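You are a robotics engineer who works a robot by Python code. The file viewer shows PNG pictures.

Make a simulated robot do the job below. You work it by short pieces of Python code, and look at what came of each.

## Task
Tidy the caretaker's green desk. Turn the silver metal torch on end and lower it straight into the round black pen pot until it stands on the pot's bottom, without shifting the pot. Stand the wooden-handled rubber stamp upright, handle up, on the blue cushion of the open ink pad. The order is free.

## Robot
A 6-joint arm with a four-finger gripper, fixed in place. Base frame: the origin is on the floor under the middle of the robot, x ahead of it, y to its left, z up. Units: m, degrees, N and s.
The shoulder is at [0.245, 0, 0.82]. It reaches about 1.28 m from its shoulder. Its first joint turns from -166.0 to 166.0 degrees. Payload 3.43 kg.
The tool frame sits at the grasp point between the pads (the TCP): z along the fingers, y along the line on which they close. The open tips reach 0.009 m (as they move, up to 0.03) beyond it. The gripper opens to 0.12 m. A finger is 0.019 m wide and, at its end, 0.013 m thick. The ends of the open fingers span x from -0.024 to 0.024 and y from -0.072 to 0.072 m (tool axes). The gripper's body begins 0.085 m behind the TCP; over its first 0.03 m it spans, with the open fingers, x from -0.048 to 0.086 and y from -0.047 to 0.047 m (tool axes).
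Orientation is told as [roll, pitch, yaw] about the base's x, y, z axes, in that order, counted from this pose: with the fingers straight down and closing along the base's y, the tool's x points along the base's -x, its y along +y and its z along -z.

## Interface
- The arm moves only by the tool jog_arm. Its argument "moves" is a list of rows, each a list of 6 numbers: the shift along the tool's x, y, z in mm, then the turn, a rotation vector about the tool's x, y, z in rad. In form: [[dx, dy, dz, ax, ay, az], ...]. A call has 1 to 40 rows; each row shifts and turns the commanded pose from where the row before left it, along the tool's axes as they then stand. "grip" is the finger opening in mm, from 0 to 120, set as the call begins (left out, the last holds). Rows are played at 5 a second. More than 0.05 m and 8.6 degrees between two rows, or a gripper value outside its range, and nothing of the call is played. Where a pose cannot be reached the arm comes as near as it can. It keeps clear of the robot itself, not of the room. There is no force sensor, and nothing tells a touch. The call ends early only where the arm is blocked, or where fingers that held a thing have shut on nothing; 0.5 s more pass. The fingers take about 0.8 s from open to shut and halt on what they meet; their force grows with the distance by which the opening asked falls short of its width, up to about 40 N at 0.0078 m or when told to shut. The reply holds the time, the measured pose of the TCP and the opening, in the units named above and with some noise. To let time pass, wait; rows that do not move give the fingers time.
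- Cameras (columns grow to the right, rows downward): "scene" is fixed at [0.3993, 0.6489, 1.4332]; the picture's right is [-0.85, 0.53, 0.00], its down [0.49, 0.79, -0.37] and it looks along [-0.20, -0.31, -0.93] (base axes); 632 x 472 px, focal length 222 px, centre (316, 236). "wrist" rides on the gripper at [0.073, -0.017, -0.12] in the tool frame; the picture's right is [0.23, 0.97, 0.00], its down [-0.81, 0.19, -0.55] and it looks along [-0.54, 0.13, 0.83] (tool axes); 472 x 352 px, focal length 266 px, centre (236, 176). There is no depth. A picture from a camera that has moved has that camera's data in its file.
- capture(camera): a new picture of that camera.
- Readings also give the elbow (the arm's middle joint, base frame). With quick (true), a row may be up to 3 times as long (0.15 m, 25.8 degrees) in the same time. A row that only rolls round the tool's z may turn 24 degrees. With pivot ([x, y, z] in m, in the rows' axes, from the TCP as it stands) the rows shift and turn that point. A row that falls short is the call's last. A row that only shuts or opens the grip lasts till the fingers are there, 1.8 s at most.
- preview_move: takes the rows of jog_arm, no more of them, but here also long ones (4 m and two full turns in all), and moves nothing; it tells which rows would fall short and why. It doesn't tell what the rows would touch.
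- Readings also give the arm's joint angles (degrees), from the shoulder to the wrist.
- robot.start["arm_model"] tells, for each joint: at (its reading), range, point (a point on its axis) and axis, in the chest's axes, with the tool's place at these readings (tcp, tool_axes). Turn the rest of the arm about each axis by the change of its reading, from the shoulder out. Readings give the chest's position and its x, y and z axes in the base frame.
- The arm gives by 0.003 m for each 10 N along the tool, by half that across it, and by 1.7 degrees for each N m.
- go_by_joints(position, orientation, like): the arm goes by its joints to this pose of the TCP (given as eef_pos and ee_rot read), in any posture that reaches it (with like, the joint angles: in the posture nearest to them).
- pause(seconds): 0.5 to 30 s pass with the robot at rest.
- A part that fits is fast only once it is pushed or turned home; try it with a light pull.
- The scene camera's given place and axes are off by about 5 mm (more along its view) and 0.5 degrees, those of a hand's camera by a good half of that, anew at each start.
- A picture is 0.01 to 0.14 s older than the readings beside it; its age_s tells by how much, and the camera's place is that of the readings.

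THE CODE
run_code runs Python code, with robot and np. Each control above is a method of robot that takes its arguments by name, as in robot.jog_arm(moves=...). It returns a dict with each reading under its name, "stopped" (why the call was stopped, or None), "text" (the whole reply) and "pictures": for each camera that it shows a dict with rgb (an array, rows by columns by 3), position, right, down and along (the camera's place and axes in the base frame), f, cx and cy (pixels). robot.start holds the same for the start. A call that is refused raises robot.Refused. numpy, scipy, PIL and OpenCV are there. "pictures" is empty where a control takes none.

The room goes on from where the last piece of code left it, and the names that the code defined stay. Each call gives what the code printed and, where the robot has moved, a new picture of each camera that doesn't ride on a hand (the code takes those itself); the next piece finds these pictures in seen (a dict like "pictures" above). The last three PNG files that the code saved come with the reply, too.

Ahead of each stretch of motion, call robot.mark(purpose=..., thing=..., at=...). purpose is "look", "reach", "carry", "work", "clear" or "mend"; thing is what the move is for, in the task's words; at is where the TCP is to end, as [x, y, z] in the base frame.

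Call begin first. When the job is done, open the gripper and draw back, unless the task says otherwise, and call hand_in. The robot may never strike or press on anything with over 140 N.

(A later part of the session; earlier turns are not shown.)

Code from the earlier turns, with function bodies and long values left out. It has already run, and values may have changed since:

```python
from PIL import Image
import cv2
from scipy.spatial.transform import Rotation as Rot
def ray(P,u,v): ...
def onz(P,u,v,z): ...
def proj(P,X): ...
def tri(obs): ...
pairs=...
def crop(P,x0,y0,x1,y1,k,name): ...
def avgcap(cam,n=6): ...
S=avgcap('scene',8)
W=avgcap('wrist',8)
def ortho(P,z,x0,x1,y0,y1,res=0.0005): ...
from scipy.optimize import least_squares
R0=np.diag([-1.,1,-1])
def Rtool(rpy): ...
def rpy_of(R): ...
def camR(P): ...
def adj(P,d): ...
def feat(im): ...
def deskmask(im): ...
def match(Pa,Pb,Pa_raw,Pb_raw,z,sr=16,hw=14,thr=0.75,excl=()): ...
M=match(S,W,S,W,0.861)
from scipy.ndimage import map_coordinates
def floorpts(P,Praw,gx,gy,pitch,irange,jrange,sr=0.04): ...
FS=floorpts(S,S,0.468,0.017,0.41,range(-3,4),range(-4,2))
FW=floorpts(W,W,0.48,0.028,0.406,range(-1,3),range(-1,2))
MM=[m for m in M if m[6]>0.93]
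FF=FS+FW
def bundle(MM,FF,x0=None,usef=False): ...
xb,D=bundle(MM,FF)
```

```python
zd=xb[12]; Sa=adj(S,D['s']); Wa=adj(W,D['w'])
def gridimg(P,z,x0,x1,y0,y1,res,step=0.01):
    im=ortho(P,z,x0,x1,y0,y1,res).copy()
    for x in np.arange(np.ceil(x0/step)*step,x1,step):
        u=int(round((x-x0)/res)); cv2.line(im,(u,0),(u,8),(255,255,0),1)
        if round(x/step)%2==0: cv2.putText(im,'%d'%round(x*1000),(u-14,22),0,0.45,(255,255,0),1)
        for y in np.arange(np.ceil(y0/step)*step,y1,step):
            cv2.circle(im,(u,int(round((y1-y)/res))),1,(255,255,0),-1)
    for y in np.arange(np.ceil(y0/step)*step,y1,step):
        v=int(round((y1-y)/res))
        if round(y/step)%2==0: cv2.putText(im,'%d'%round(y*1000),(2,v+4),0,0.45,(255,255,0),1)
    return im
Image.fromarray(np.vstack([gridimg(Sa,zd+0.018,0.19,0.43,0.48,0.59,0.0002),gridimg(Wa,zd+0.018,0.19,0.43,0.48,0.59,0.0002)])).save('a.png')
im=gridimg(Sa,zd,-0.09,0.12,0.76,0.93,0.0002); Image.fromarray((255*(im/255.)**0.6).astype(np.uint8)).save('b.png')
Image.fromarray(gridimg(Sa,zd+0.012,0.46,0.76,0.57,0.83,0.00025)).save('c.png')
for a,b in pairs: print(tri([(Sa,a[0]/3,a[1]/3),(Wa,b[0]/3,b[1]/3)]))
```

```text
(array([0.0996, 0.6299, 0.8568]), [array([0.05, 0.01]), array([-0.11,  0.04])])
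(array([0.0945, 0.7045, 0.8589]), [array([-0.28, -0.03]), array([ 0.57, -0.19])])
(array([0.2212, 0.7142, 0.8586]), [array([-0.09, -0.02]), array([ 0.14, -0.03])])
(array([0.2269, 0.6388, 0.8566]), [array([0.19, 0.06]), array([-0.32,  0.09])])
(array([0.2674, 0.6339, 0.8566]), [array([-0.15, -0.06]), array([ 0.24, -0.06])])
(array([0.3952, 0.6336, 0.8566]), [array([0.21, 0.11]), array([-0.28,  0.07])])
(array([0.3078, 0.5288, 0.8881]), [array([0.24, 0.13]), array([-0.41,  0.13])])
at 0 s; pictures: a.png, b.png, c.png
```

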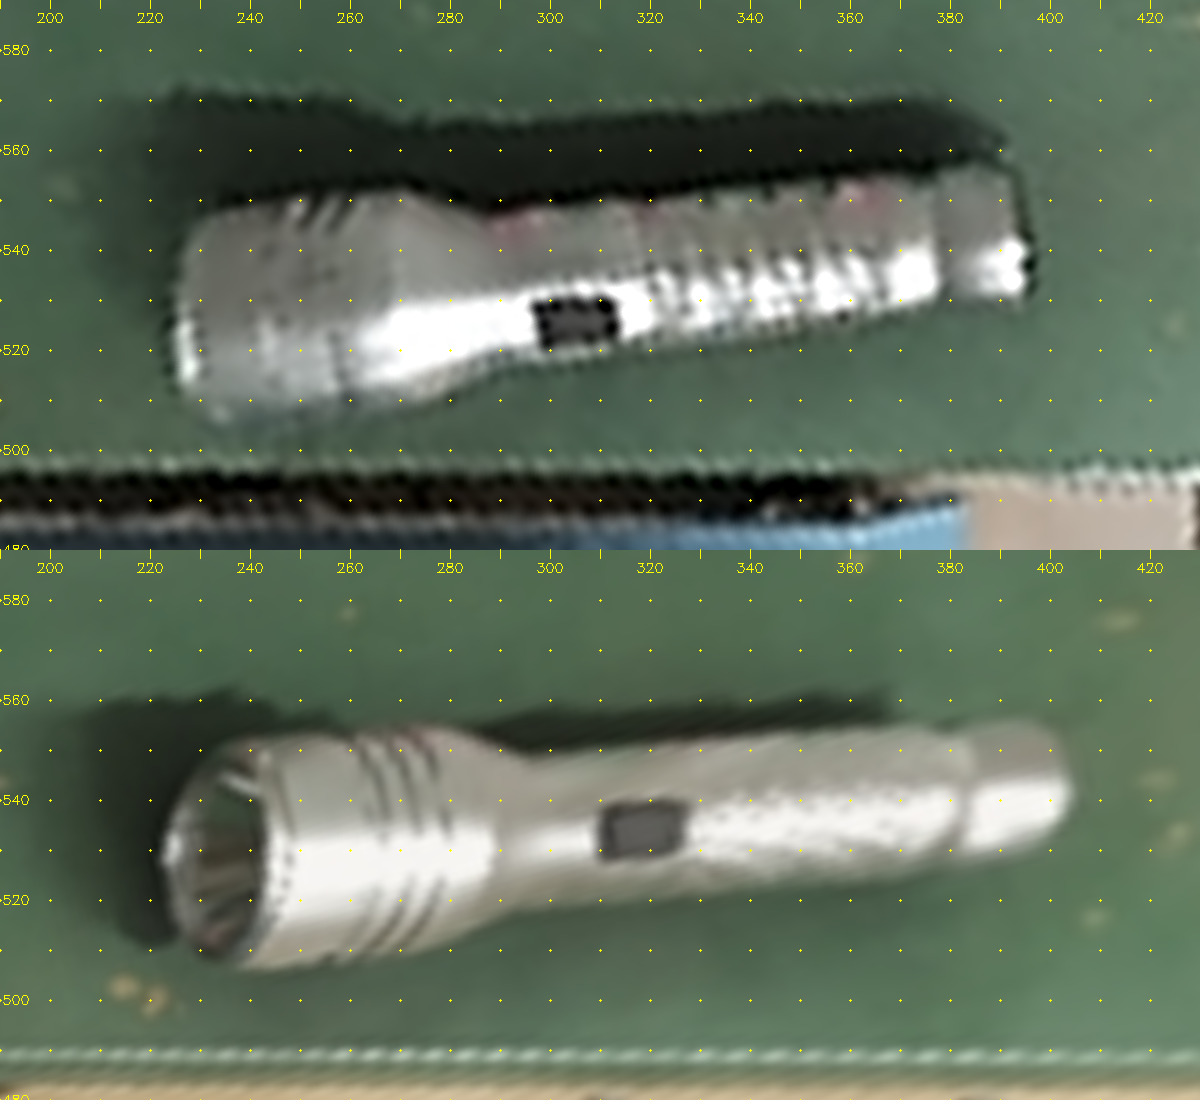

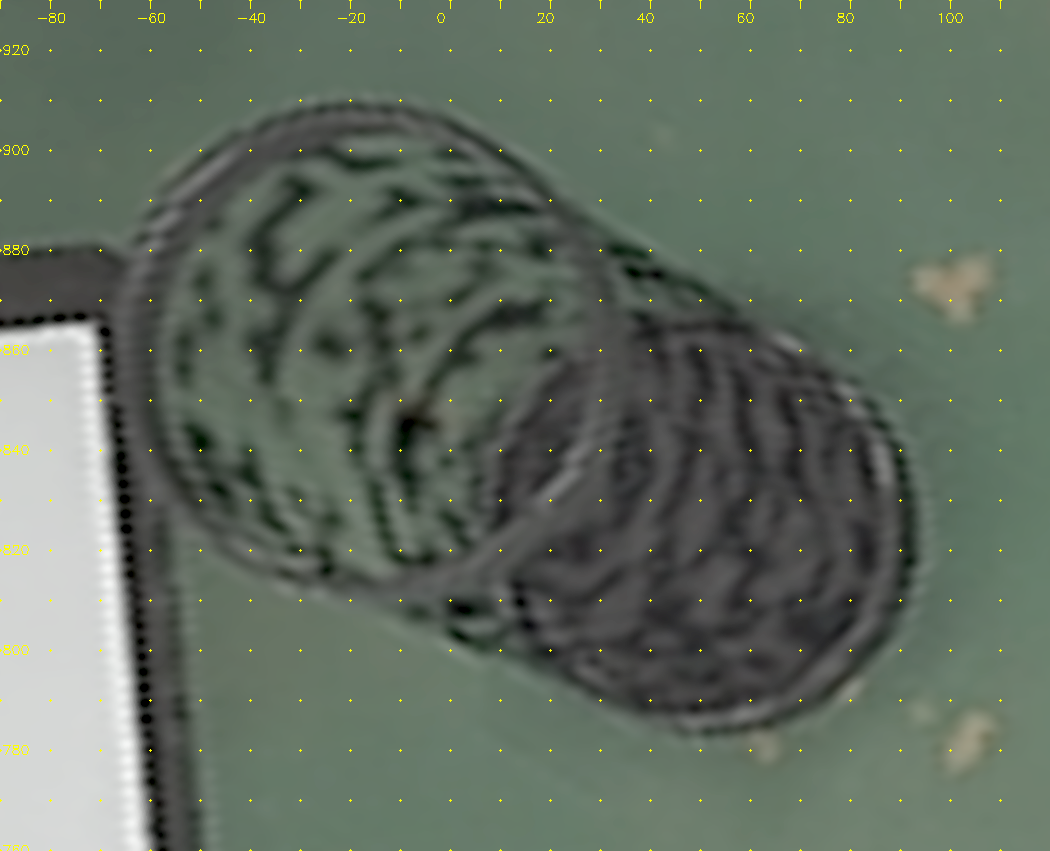

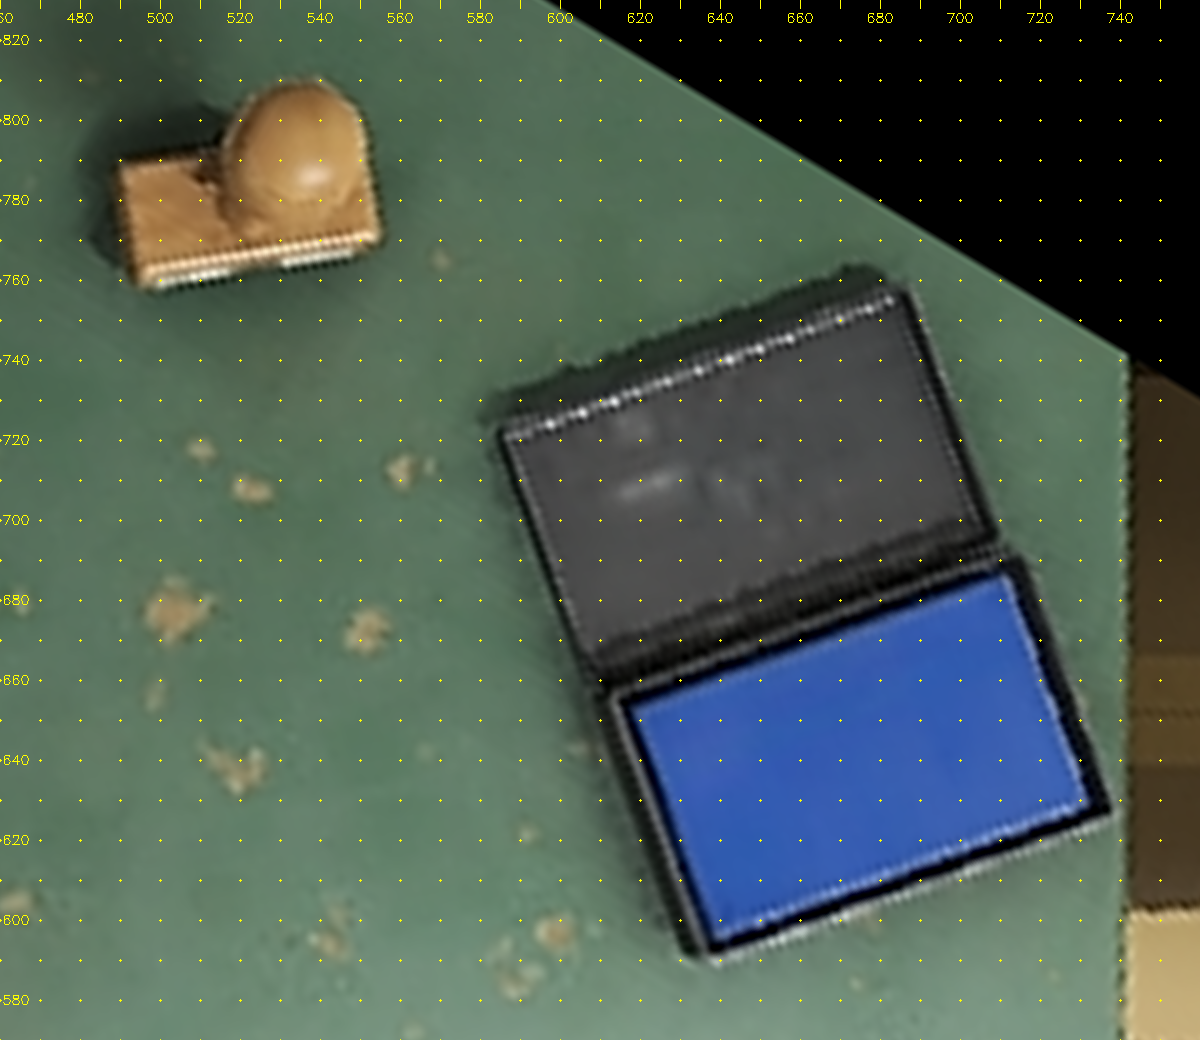

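```python
def ony(P,u,v,y):
    o,d=ray(P,u,v); return o+d*(y-o[1])/d[1]
p0=np.array(robot.start['eef_pos']);Rs=Rtool(robot.start['ee_rot'])
for nm,(u,v) in dict(br=(900,235),br2=(872,152),box=(378,495),box2=(282,402),corner=(822,325),corner2=(595,425)).items():
    print(nm,[Rs.T@(ony(Sa,330+u/7,20+v/7,p0[1]+dy)-p0) for dy in (-0.017,0,0.02,0.045)])
# own kinematics
SH=np.array([0.246,0,0.8196]);L1=0.4982;L2=0.5415;LT=0.243
def ik(p,R,prev=None):
    wc=p-LT*R[:,2]; d=wc-SH; az=np.arctan2(d[1],d[0]); r=np.hypot(*d[:2]); Dd=np.linalg.norm(d)
    el=np.arctan2(d[2],r)+np.arccos((L1**2+Dd**2-L2**2)/(2*L1*Dd))
    er,ez=L1*np.cos(el),L1*np.sin(el); fp=np.arctan2(d[2]-ez,r-er)-np.radians(3.9)
    f=np.array([np.cos(az)*np.cos(fp),np.sin(az)*np.cos(fp),np.sin(fp)]); l=np.array([-np.sin(az),np.cos(az),0]); u=np.cross(f,l)
    F=np.stack([f,l,u],1); T0=np.array([[0,0,1],[0,1,0],[-1,0,0.]])
    e=Rot.from_matrix(F.T@R@T0.T).as_euler('XYX',degrees=True)
    return np.r_[-np.degrees(az),90-np.degrees(el),180-np.degrees(el-fp)+3.9,e].round(0),wc
print(ik(p0,Rs))
def Raz(az,pitch): return Rot.from_euler('z',az,degrees=True).as_matrix()@Rot.from_euler('y',-pitch,degrees=True).as_matrix()@R0
print(ik(np.array([.362,.54,.887]),Raz(5,0)))
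for az in (5,25,45,60):
    for z in (1.11,0.99): print(az,z,ik(np.array([.04,.815,z]),Raz(az,90)))
crop(S,480,320,632,472,7,'a.png')
```

```text
br [array([ 0.1308, -0.017 , -0.0984]), array([ 0.1002,  0.    , -0.1156]), array([ 0.0643,  0.02  , -0.1357]), array([ 0.0193,  0.045 , -0.1609])]
br2 [array([ 0.1049, -0.017 , -0.121 ]), array([ 0.0764,  0.    , -0.1364]), array([ 0.0428,  0.02  , -0.1544]), array([ 0.0009,  0.045 , -0.177 ])]
box [array([-0.0109, -0.017 , -0.0933]), array([-0.0303,  0.    , -0.1108]), array([-0.053 ,  0.02  , -0.1315]), array([-0.0815,  0.045 , -0.1573])]
box2 [array([-0.0435, -0.017 , -0.123 ]), array([-0.0602,  0.    , -0.1382]), array([-0.08  ,  0.02  , -0.1561]), array([-0.1046,  0.045 , -0.1784])]
corner [array([ 0.1183, -0.017 , -0.0841]), array([ 0.0887,  0.    , -0.1024]), array([ 0.0539,  0.02  , -0.1239]), array([ 0.0105,  0.045 , -0.1508])]
corner2 [array([ 0.0509, -0.017 , -0.0856]), array([ 0.0267,  0.    , -0.1038]), array([-0.0018,  0.02  , -0.1251]), array([-0.0375,  0.045 , -0.1518])]
(array([-103.,   -9.,   84.,    0.,   90.,  103.]), array([0.1446, 0.4472, 1.3475]))
(array([-78.,   5.,  75.,   0.,  66.,  73.]), array([0.362, 0.54 , 1.13 ]))
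5 1.11 (array([-119.,   48.,  134.,  -86.,  114.,   99.]), array([-0.2021,  0.7938,  1.11  ]))
5 0.99 (array([-119.,   51.,  126.,  -82.,  113.,  111.]), array([-0.2021,  0.7938,  0.99  ]))
25 1.11 (array([-121.,   37.,  115.,  -88.,   96.,  105.]), array([-0.1802,  0.7123,  1.11  ]))
25 0.99 (array([-121.,   41.,  109.,  -87.,   95.,  116.]), array([-0.1802,  0.7123,  0.99  ]))
45 1.11 (array([-120.,   27.,  101.,  -95.,   76.,  111.]), array([-0.1318,  0.6432,  1.11  ]))
45 0.99 (array([-120.,   32.,   95.,  -98.,   78.,  122.]), array([-0.1318,  0.6432,  0.99  ]))
60 1.11 (array([-118.,   21.,   92., -103.,   61.,  116.]), array([-0.0815,  0.6046,  1.11  ]))
60 0.99 (array([-118.,   26.,   86., -109.,   64.,  129.]), array([-0.0815,  0.6046,  0.99  ]))
at 0 s; pictures: a.png
```

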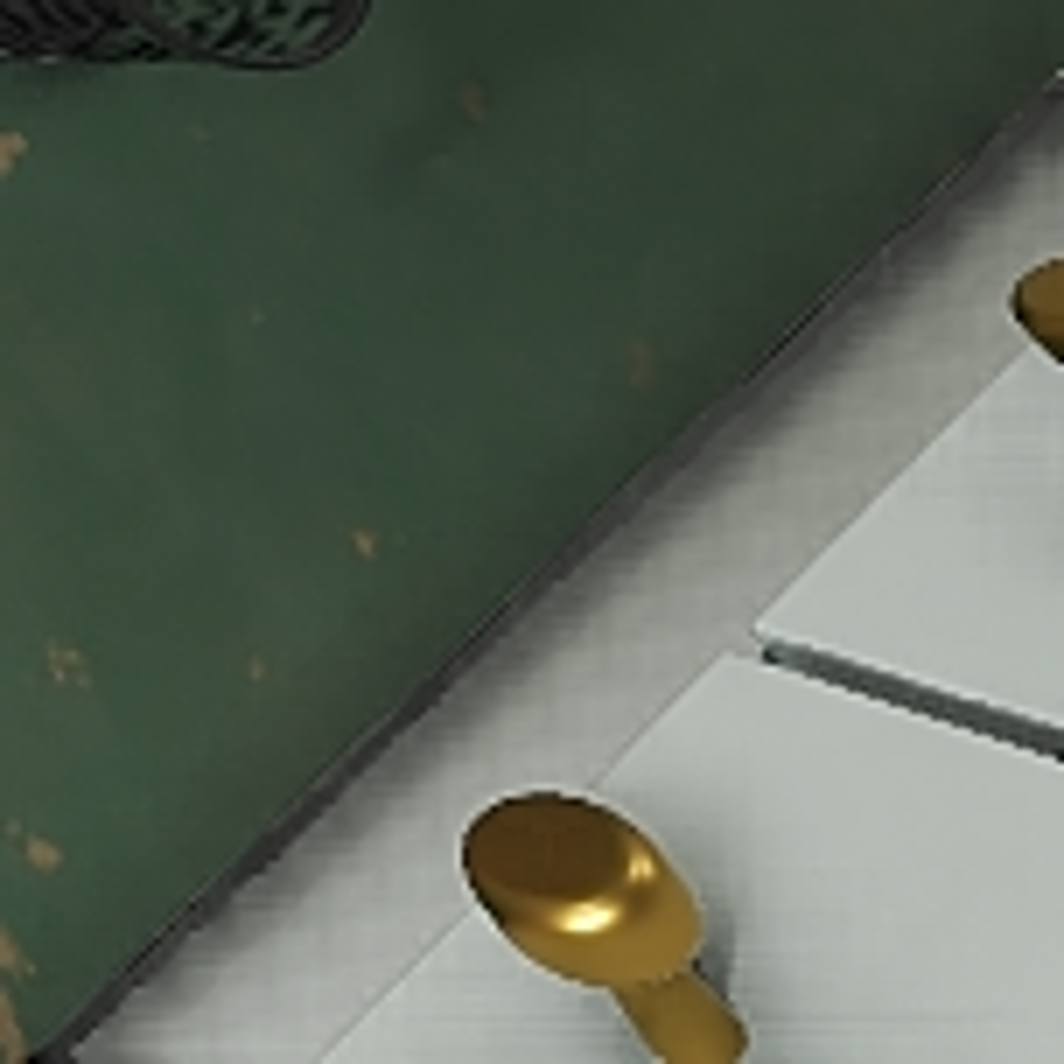

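```python
from scipy.spatial.transform import Slerp
from scipy.interpolate import CubicSpline
st={'p':np.array(robot.start['eef_pos'],float),'R':Rtool(robot.start['ee_rot'])}
def rows_of(poses,p=None,R=None):
    p=st['p'] if p is None else p; R=st['R'] if R is None else R; rows=[]
    for q,Q in poses:
        rows.append(list(map(float,np.r_[R.T@(q-p)*1000,Rot.from_matrix(R.T@Q).as_rotvec()]))); p,R=q,Q
    return rows
def bez(pts,s):
    pts=[np.array(q,float) for q in pts]
    while len(pts)>1: pts=[a*(1-s)+b*s for a,b in zip(pts[:-1],pts[1:])]
    return pts[0]
def timed(fun,v=0.04,w=7.0,ramp=2.5):
    ss=np.linspace(0,1,401); P=[fun(s) for s in ss]
    c=np.r_[0,np.cumsum([max(np.linalg.norm(b[0]-a[0])/v,np.degrees(Rot.from_matrix(a[1].T@b[1]).magnitude())/w)+1e-9 for a,b in zip(P[:-1],P[1:])])]
    n=max(1,int(np.ceil(c[-1]+min(ramp,c[-1])))); k=np.arange(n)+0.5
    sp=np.minimum(1,np.minimum(k,n-k)/ramp); u=np.cumsum(sp)/sp.sum()*c[-1]
    return [fun(s) for s in np.interp(u,c,ss)]
def sm(s,a,b):
    t=np.clip((s-a)/(b-a),0,1); return t*t*(3-2*t)
def path(ctrl,R1,a=0,b=1,**kw):
    p,R=st['p'].copy(),st['R'].copy(); rv=Rot.from_matrix(R.T@R1).as_rotvec()
    return timed(lambda s:(bez([p]+list(ctrl),s),R@Rot.from_rotvec(rv*sm(s,a,b)).as_matrix()),**kw)
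def play(poses,grip=None):
    kw={} if grip is None else {'grip':grip}
    r=robot.jog_arm(moves=rows_of(poses),**kw); st['p'],st['R']=poses[-1][0].copy(),poses[-1][1].copy(); st['r']=r
    e=np.array(r['eef_pos'])-st['p']; er=np.degrees(Rot.from_matrix(st['R'].T@Rtool(r['ee_rot'])).as_rotvec())
    print('stopped',r['stopped'],'t',r['time_s'],'pos',r['eef_pos'],r['ee_rot'],'w',r['gripper_width'],'err mm',(e*1000).round(1),'deg',er.round(2),'\n',r['joint angles'])
    return r
def wcap(n=4):
    P=avgcap('wrist',n);P['cam']='w';return P
robot.mark(purpose='reach',thing='silver metal torch',at=[0.365,0.540,0.890])
Rg=Raz(5.2,-5)
ps=path([[0.27,0.50,1.09],[0.372,0.541,1.03],[0.372,0.541,0.955]],Rg)
print(robot.preview_move(moves=rows_of(ps))['text'],len(ps))
r=play(ps,grip=62)
W1=wcap(); Image.fromarray(W1['rgb']).resize((1416,1056),Image.BICUBIC).save('w.png')
```

```text
every row is in reach 11
stopped None t 3.4 pos [0.3716, 0.5415, 0.9566] [0.2, 4.8, 5.2] w 0.0619 err mm [-0.4  0.5  1.6] deg [-0.2 -0.2 -0. ] 
 [-76.4, 3.5, 0.0, 104.8, 3.8, 91.1, 71.3]
at 3 s; pictures: scene, w.png
```

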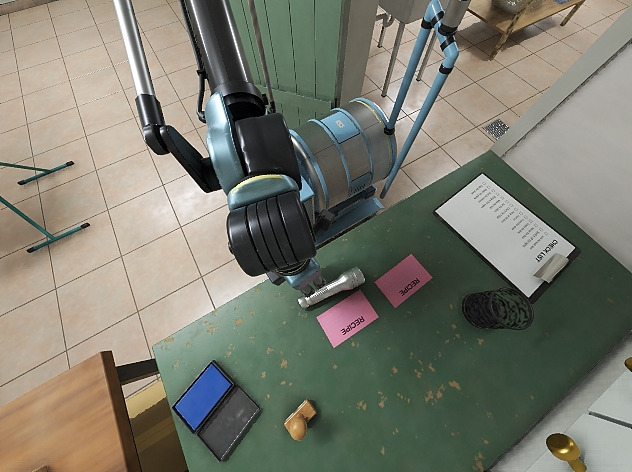

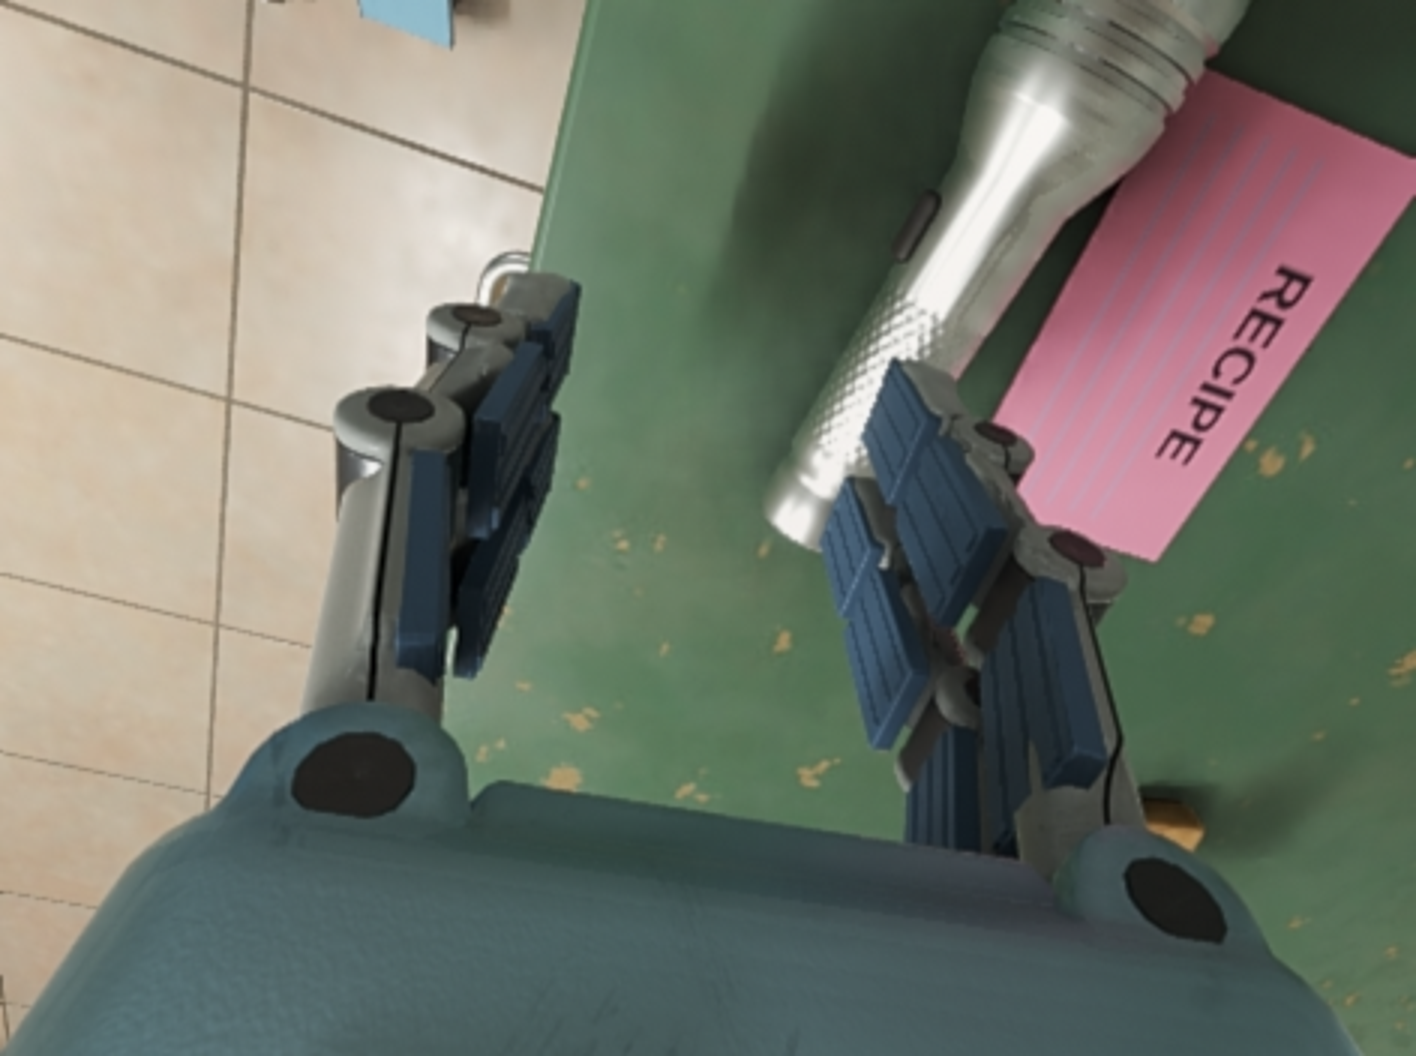

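```python
W2=wcap(); S2=avgcap('scene',6); S2['cam']='s'
print(np.abs(W2['rgb'].astype(int)-W1['rgb']).mean(), W2['position'],W1['position'])
S2a=adj(S2,D['s']);W2a=adj(W2,D['w'])
Image.fromarray(W2['rgb']).resize((1416,1056),Image.BICUBIC).save('w.png')
Image.fromarray(np.vstack([gridimg(S2a,zd+0.018,0.19,0.43,0.52,0.65,0.0002),gridimg(W2a,zd+0.018,0.19,0.43,0.52,0.65,0.0002)])).save('a.png')
crop(S2,270,230,400,340,9,'b.png')
```

```text
7.53862512840267 [0.3115 0.5195 1.0799] [0.3115 0.5195 1.0799]
at 3 s; pictures: w.png, a.png, b.png
```

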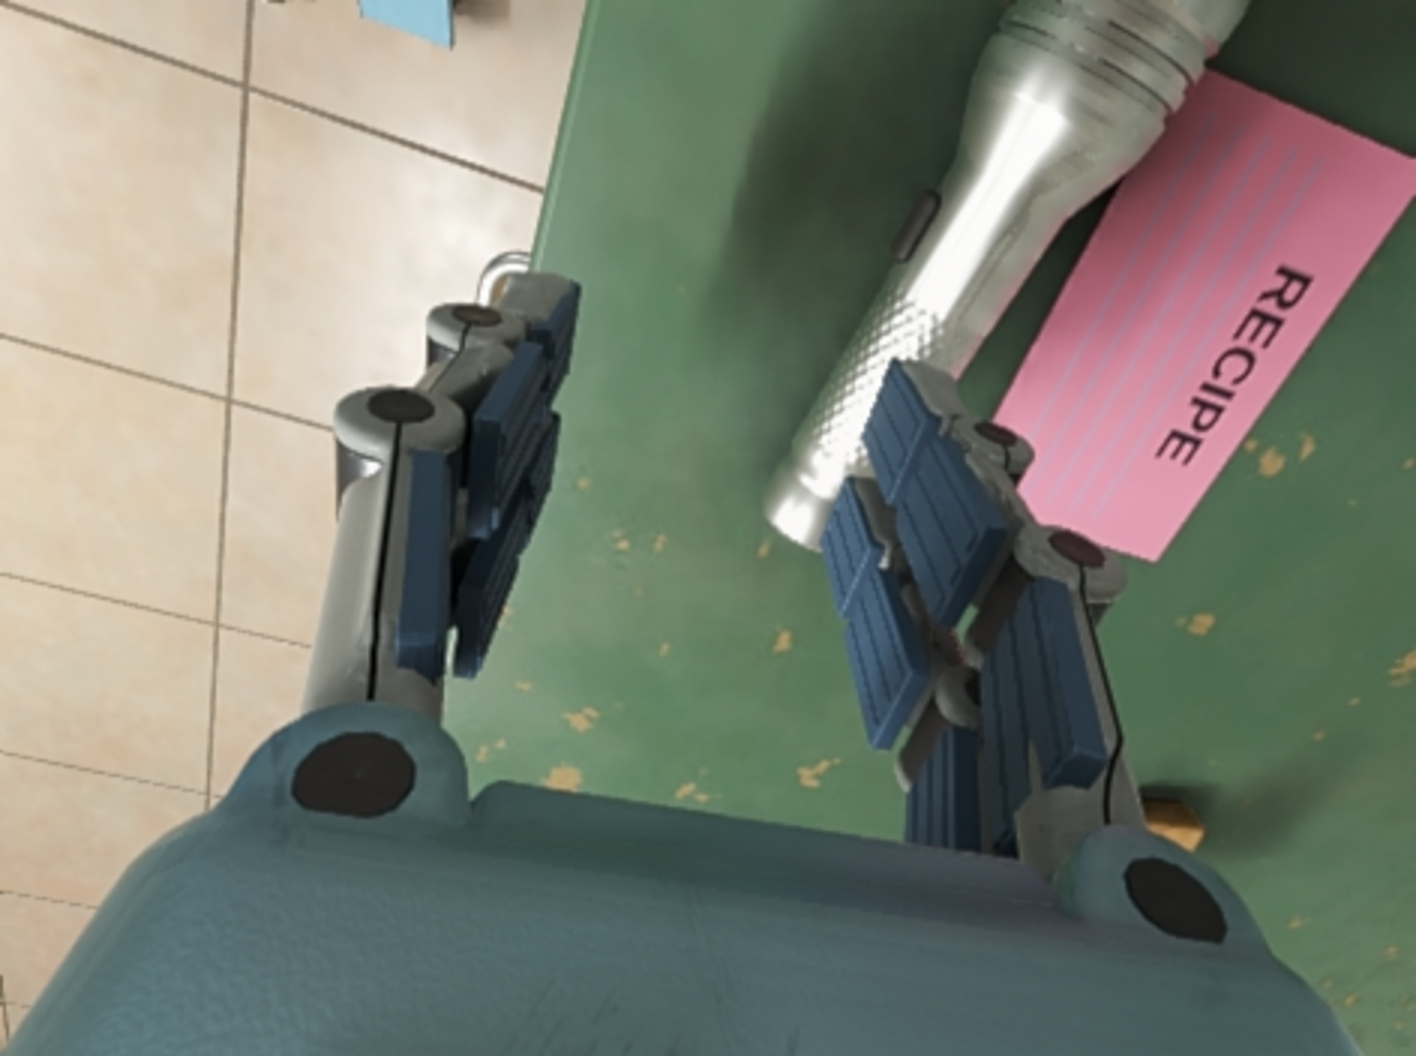

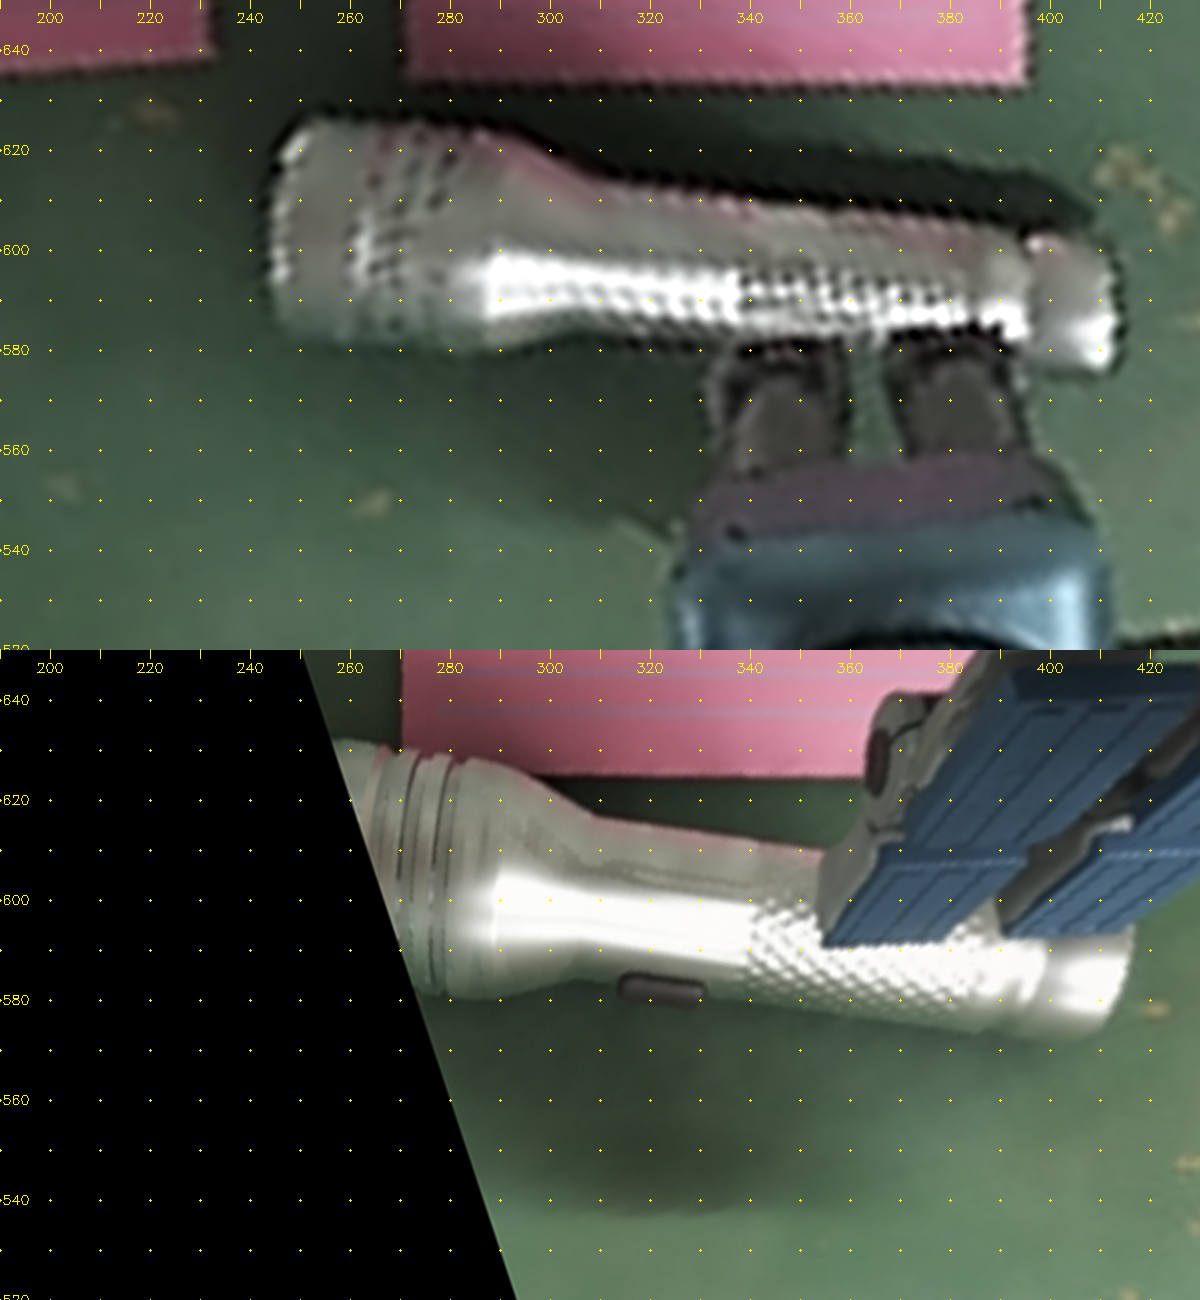

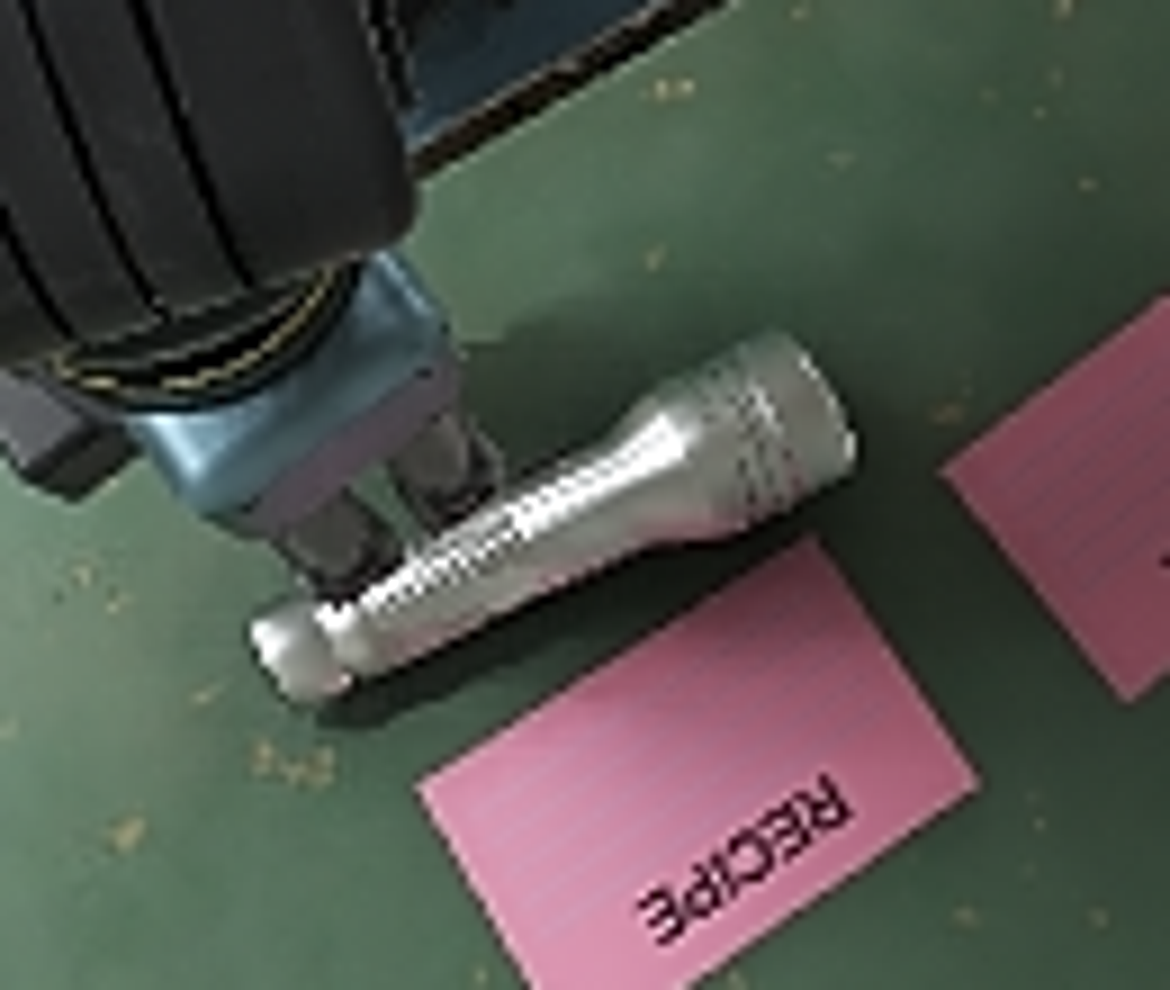

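```python
M2=[m for m in match(Sa,W2a,S,W2,zd,sr=6,thr=0.9)]; M3=match(Wa,W2a,W,W2,zd,sr=6,thr=0.9)
for m in M2+M3: print(m[4][:2],(m[5][:2]*1000).round(1),round(m[6],2))
MM=MM+[m for m in M2+M3 if np.linalg.norm(m[5])<0.004]
FF=FF+floorpts(W2a,W2,xb[13],xb[14],xb[15],range(-1,5),range(-2,2))
xb,D=bundle(MM,FF,xb); zd=xb[12]
Sa=adj(S,D['s']);Wa=adj(W,D['w']);S2a=adj(S2,D['s']);W2a=adj(W2,D['w'])
def intool(P,r):
    R=Rtool(r['ee_rot']);p=np.array(r['eef_pos']);Q=dict(P)
    Q['position']=R.T@(P['position']-p)
    for k in('right','down','along'):Q[k]=R.T@P[k]
    return Q
WT=intool(W2a,r); print(WT['position'])
for uv in [(893,360),(862,438),(848,479),(822,536),(893,503),(935,420),(1003,528),(945,627)]: print('R62',ony(WT,uv[0]/3,uv[1]/3,0.031))
for uv in [(1060,433),(1015,510),(995,553),(958,616),(1075,595),(1132,510)]: print('R120',ony(WT,uv[0]/3,uv[1]/3,0.06))
for uv in [(391,279),(390,376),(388,425),(387,505)]: print('L120',ony(WT,uv[0]/3,uv[1]/3,-0.06))
```

```text
[0.33  0.694] [ 0.  -1.2] 0.98
[0.35  0.723] [-0.1 -1. ] 0.97
[0.349 0.691] [ 0.2 -1. ] 0.98
[0.302 0.698] [-0.  -1.4] 0.98
[0.316 0.697] [-0.  -1.4] 0.98
[0.527 0.64 ] [0.8 0.5] 0.98
[0.46  0.601] [1.1 0.4] 0.97
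[0.516 0.547] [1.6 0.1] 0.98
[0.278 0.682] [-0.1 -0.9] 0.98
[0.438 0.55 ] [1.3 0.4] 0.95
[0.413 0.735] [0.4 0.6] 0.99
[0.539 0.593] [1.2 0.5] 0.97
[0.426 0.819] [-0.5 -0. ] 0.93
[0.445 0.818] [0.1 0.7] 0.96
[0.479 0.564] [ 1.4 -0.1] 0.96
[0.439 0.535] [1.2 0.1] 0.95
[0.544 0.544] [2.5 0.6] 0.98
[0.53  0.551] [1.7 0.1] 0.99
[0.527 0.64 ] [1.  0.4] 0.95
[0.46  0.601] [0.7 0.2] 0.95
[0.516 0.547] [ 1.7 -0.3] 0.96
[0.539 0.593] [1.4 0.5] 0.94
[0.479 0.564] [ 1.2 -0.3] 0.92
[0.53  0.551] [ 1.3 -0.3] 0.94
[0.528 0.536] [ 1.6 -0.4] 0.95
[0.525 0.62 ] [ 0.1 -0.6] 0.95
rms desk mm 0.6497728679738278 floor 0.524279660512578
scene [-0.0016  0.0024  0.0153 -0.0049 -0.0061 -0.0045] 
wrist [ 0.0001 -0.0005 -0.0028  0.0004 -0.0001 -0.0017] 
rest [ 0.8552  0.4774  0.0265  0.4069 -0.0028 -0.      0.    ]
sd [0.0018 0.002  0.0027 0.0005 0.0008 0.001  0.0018 0.0019 0.0025 0.0006
 0.0006 0.0011 0.0022 0.0022 0.0024 0.001  0.0013 0.0001 0.0001]
[ 0.0739 -0.0164 -0.1198]
R62 [0.0254 0.031  0.0251]
R62 [0.0079 0.031  0.0258]
R62 [-0.0013  0.031   0.0247]
R62 [-0.018   0.031   0.0274]
R62 [ 0.0103  0.031  -0.003 ]
R62 [ 0.0277  0.031  -0.0054]
R62 [ 0.0293  0.031  -0.0384]
R62 [ 0.0118  0.031  -0.0371]
R120 [0.0245 0.06   0.0094]
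R120 [0.0068 0.06   0.0106]
R120 [-0.003   0.06    0.0097]
R120 [-0.0207  0.06    0.0109]
R120 [ 0.0085  0.06   -0.0177]
R120 [ 0.0258  0.06   -0.0185]
L120 [ 0.0223 -0.06    0.0168]
L120 [ 0.0041 -0.06    0.017 ]
L120 [-0.0058 -0.06    0.0163]
L120 [-0.0241 -0.06    0.0164]
at 3 s; pictures: none, as the robot has not moved
```

```python
WT0=intool(W2,r)
TIPS=[((1060,433),(0.0228,0.06)),((1015,510),(0.0052,0.06)),((995,553),(-0.0052,0.06)),((958,616),(-0.0228,0.06)),((391,279),(0.0228,-0.06)),((390,376),(0.0052,-0.06)),((388,425),(-0.0052,-0.06)),((387,505),(-0.0228,-0.06))]
def bundle(MM,FF,x0):
    def un(x): return {'s':x[:6],'w':x[6:12]}
    def res(x):
        D=un(x); z=x[12]; cache={}
        def A(P):
            if id(P) not in cache: cache[id(P)]=adj(P,D[P['cam']])
            return cache[id(P)]
        r=[]
        for m in MM: r+=list((onz(A(m[0]),*m[1],z)-onz(A(m[2]),*m[3],z))[:2]/0.0008)
        for P,uv,ax,i in FF:
            X=onz(A(P),*uv,0); c,s_=np.cos(x[16]),np.sin(x[16]); Xr=[c*X[0]+s_*X[1],-s_*X[0]+c*X[1]]
            r.append((Xr[ax]-(x[13+ax]+x[15]*i))/0.002)
        r+=list(x[:6]/[.004,.004,.012,.007,.007,.007])+list(x[6:12]/[.002,.002,.006,.004,.004,.004])+[x[16]/0.01]
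        Q=adj(WT0,D['w'])
        for uv,xy in TIPS: r+=list((proj(Q,[xy[0],xy[1],0.009])-np.array(uv)/3)/1.5)
        return np.array(r)
    o=least_squares(res,x0[:17],x_scale=0.005,loss='soft_l1',f_scale=2.5); n=2*len(MM)
    print('rms desk mm',np.sqrt(np.mean(o.fun[:n]**2))*0.8,'tips px',(o.fun[-16:]*1.5).round(1))
    print('scene',o.x[:6],'\nwrist',o.x[6:12],'\nrest',o.x[12:])
    return o.x,un(o.x)
xb,D=bundle(MM,FF,xb); zd=xb[12]
Sa=adj(S,D['s']);Wa=adj(W,D['w']);S2a=adj(S2,D['s']);W2a=adj(W2,D['w']);WT=adj(WT0,D['w']);print(WT['position'])
def linedist(P,uv,a,d):
    o,e=ray(P,*uv); n=np.cross(e,d); return abs((o-a)@n)/np.linalg.norm(n)
def circ(c,d,rad,n=60):
    d=d/np.linalg.norm(d); u=np.cross(d,[0.3,0.5,0.81]);u/=np.linalg.norm(u);v=np.cross(d,u);t=np.linspace(0,2*np.pi,n)[:,None]
    return c+rad*(np.cos(t)*u+np.sin(t)*v)
def over(P,curves,box,k,name,gamma=1):
    x0,y0,x1,y1=box; im=np.array(Image.fromarray(P['rgb'][y0:y1,x0:x1]).resize(((x1-x0)*k,(y1-y0)*k),Image.BICUBIC))
    im=np.ascontiguousarray((255*(im/255.)**gamma).astype(np.uint8))
    for c in curves:
        uv=(proj(P,np.array(c))-[x0,y0])*k; cv2.polylines(im,[uv.round().astype(np.int32)],False,(255,0,0),1)
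    Image.fromarray(im).save(name)
def torchcurves(tail,d,L=0.163):
    return [circ(tail+d*s,d,rr) for s,rr in [(0,.013),(0.02,.0145),(0.06,.0145),(0.103,.0145),(0.125,.0215),(L,.0215)]]+[[tail,tail+d*L]]
tail=np.array([0.4132,0.588,zd+0.0135]); head=np.array([0.2515,0.6035,zd+0.0235]); dt=(head-tail)/np.linalg.norm(head-tail); print(dt,np.linalg.norm(head-tail))
over(W2a,torchcurves(tail,dt),(220,0,472,200),5,'a.png'); over(S2a,torchcurves(tail,dt),(285,255,380,320),12,'b.png')
```

```text
rms desk mm 0.6504486799334004 tips px [-0.4 -0.9  0.6 -0.3 -0.3 -0.6  0.5  0.1 -0.3  0.2 -0.4  0.3 -0.   1.1
 -0.1  0.8]
scene [-0.0033  0.0011  0.0116 -0.0049 -0.0064 -0.0047] 
wrist [-0.0014  0.002  -0.0052  0.0002 -0.0001 -0.0019] 
rest [ 0.858   0.4797  0.0237  0.4082 -0.0026]
[ 0.0729 -0.0177 -0.1232]
[-0.9936  0.0952  0.0614] 0.1627487019917517
at 3 s; pictures: a.png, b.png
```

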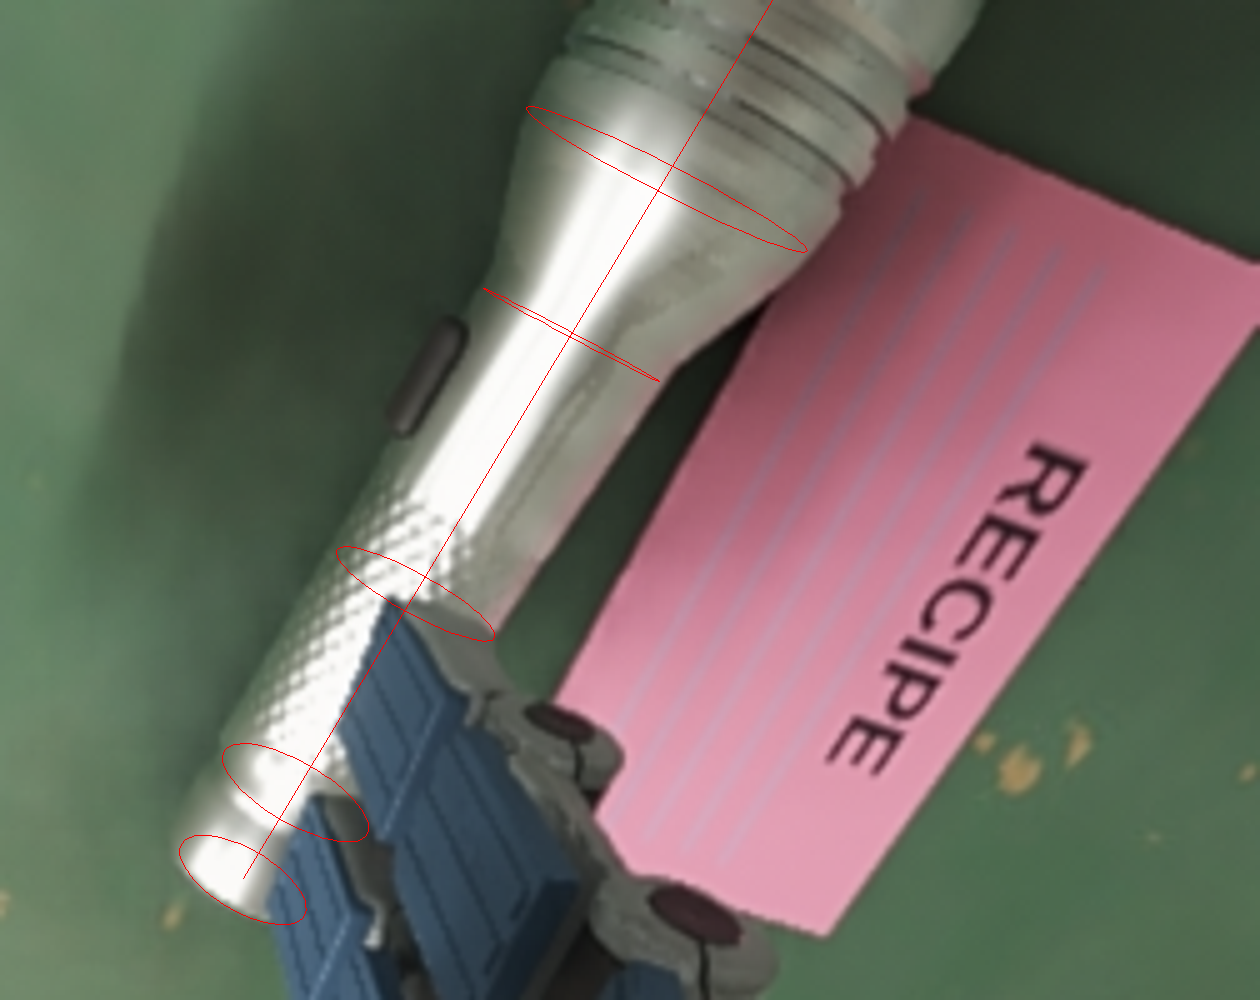

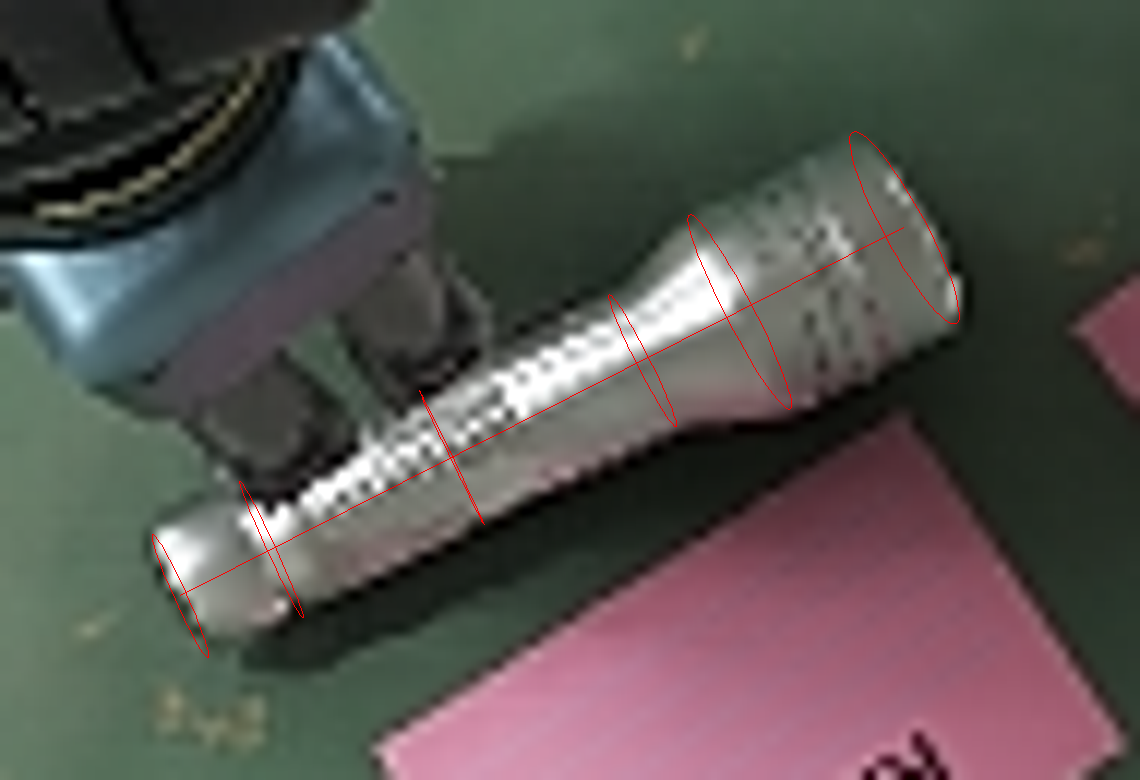

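```python
pg=np.array([0.3825,0.5900,0.8915]); Rg=Raz(-5.7,-5)
robot.mark(purpose='reach',thing='silver metal torch',at=pg.tolist())
ps=path([[0.384,0.590,0.957],[0.386,0.5897,0.955],pg],Rg,0,0.7,v=0.02,ramp=2)
print(len(ps))
r=play(ps)
W3=wcap(); W3a=adj(W3,D['w'])
tail=np.array([0.4125,0.5872,zd+0.0135]); dt=(head-tail)/np.linalg.norm(head-tail)
over(W3a,torchcurves(tail,dt),(0,0,472,352),3,'w.png')
```

```text
8
stopped None t 5.5 pos [0.3831, 0.5894, 0.8922] [0.0, 5.1, -5.9] w 0.0619 err mm [ 0.6 -0.6  0.7] deg [-0.02  0.1   0.2 ] 
 [-76.2, 11.2, 0.0, 112.4, 4.3, 90.4, 82.0]
at 6 s; pictures: scene, w.png
```

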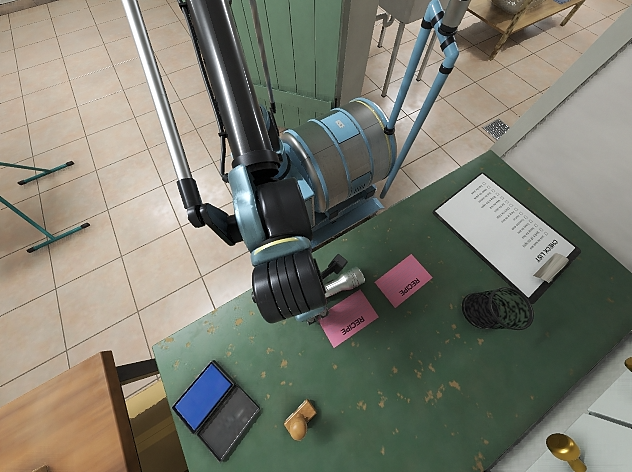

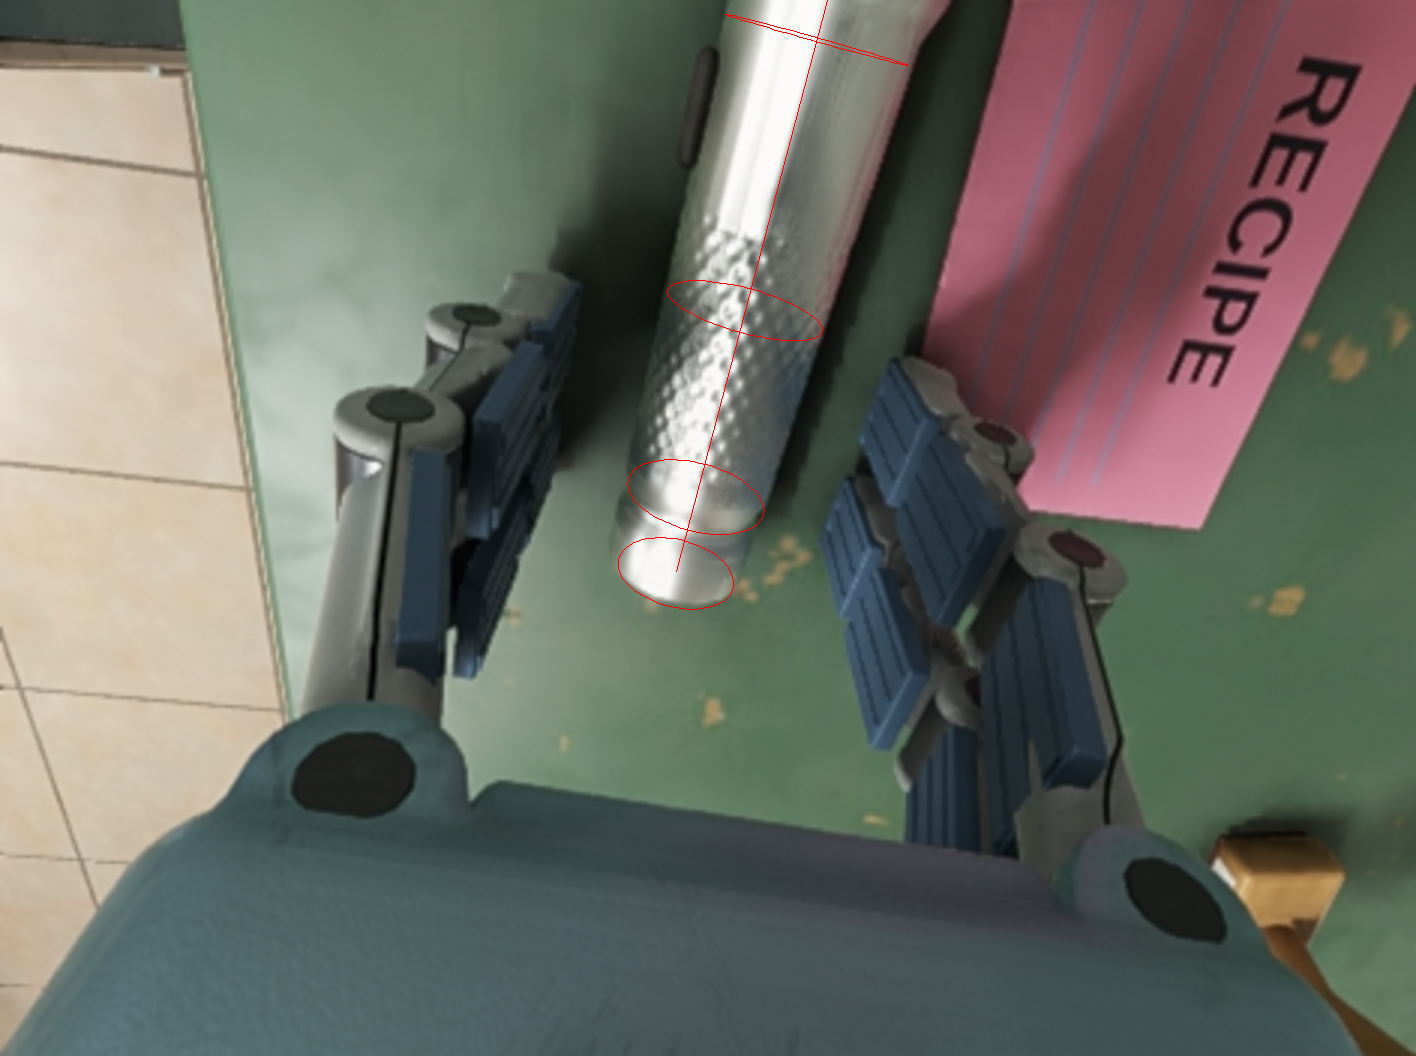

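```python
def hold(n=1): return [(st['p'].copy(),st['R'].copy())]*n
r=play(hold(1),grip=0); rg=r
W4=wcap(); W4a=adj(W4,D['w'])
over(W4a,torchcurves(tail,dt),(0,0,472,352),3,'w.png')
Rm=Rtool(r['ee_rot']);pm=np.array(r['eef_pos'])
tailT=Rm.T@(tail-pm); dT=Rm.T@dt; print(tailT,dT)
Sx=adj(S,D['s'])
im=gridimg(Sx,zd,-0.09,0.12,0.76,0.93,0.0002); Image.fromarray((255*(im/255.)**0.6).astype(np.uint8)).save('b.png'); print(Sx['position'])
```

```text
stopped None t 6.3 pos [0.3833, 0.5897, 0.892] [0.0, 5.1, -5.9] w 0.0299 err mm [ 0.8 -0.3  0.5] deg [-0.02  0.1   0.2 ] 
 [-76.1, 11.2, 0.0, 112.4, 4.4, 90.4, 82.0]
[-0.031   0.0005  0.0178] [ 0.9996 -0.0021  0.0273]
[0.4003 0.6444 1.422 ]
at 6 s; pictures: scene, w.png, b.png
```

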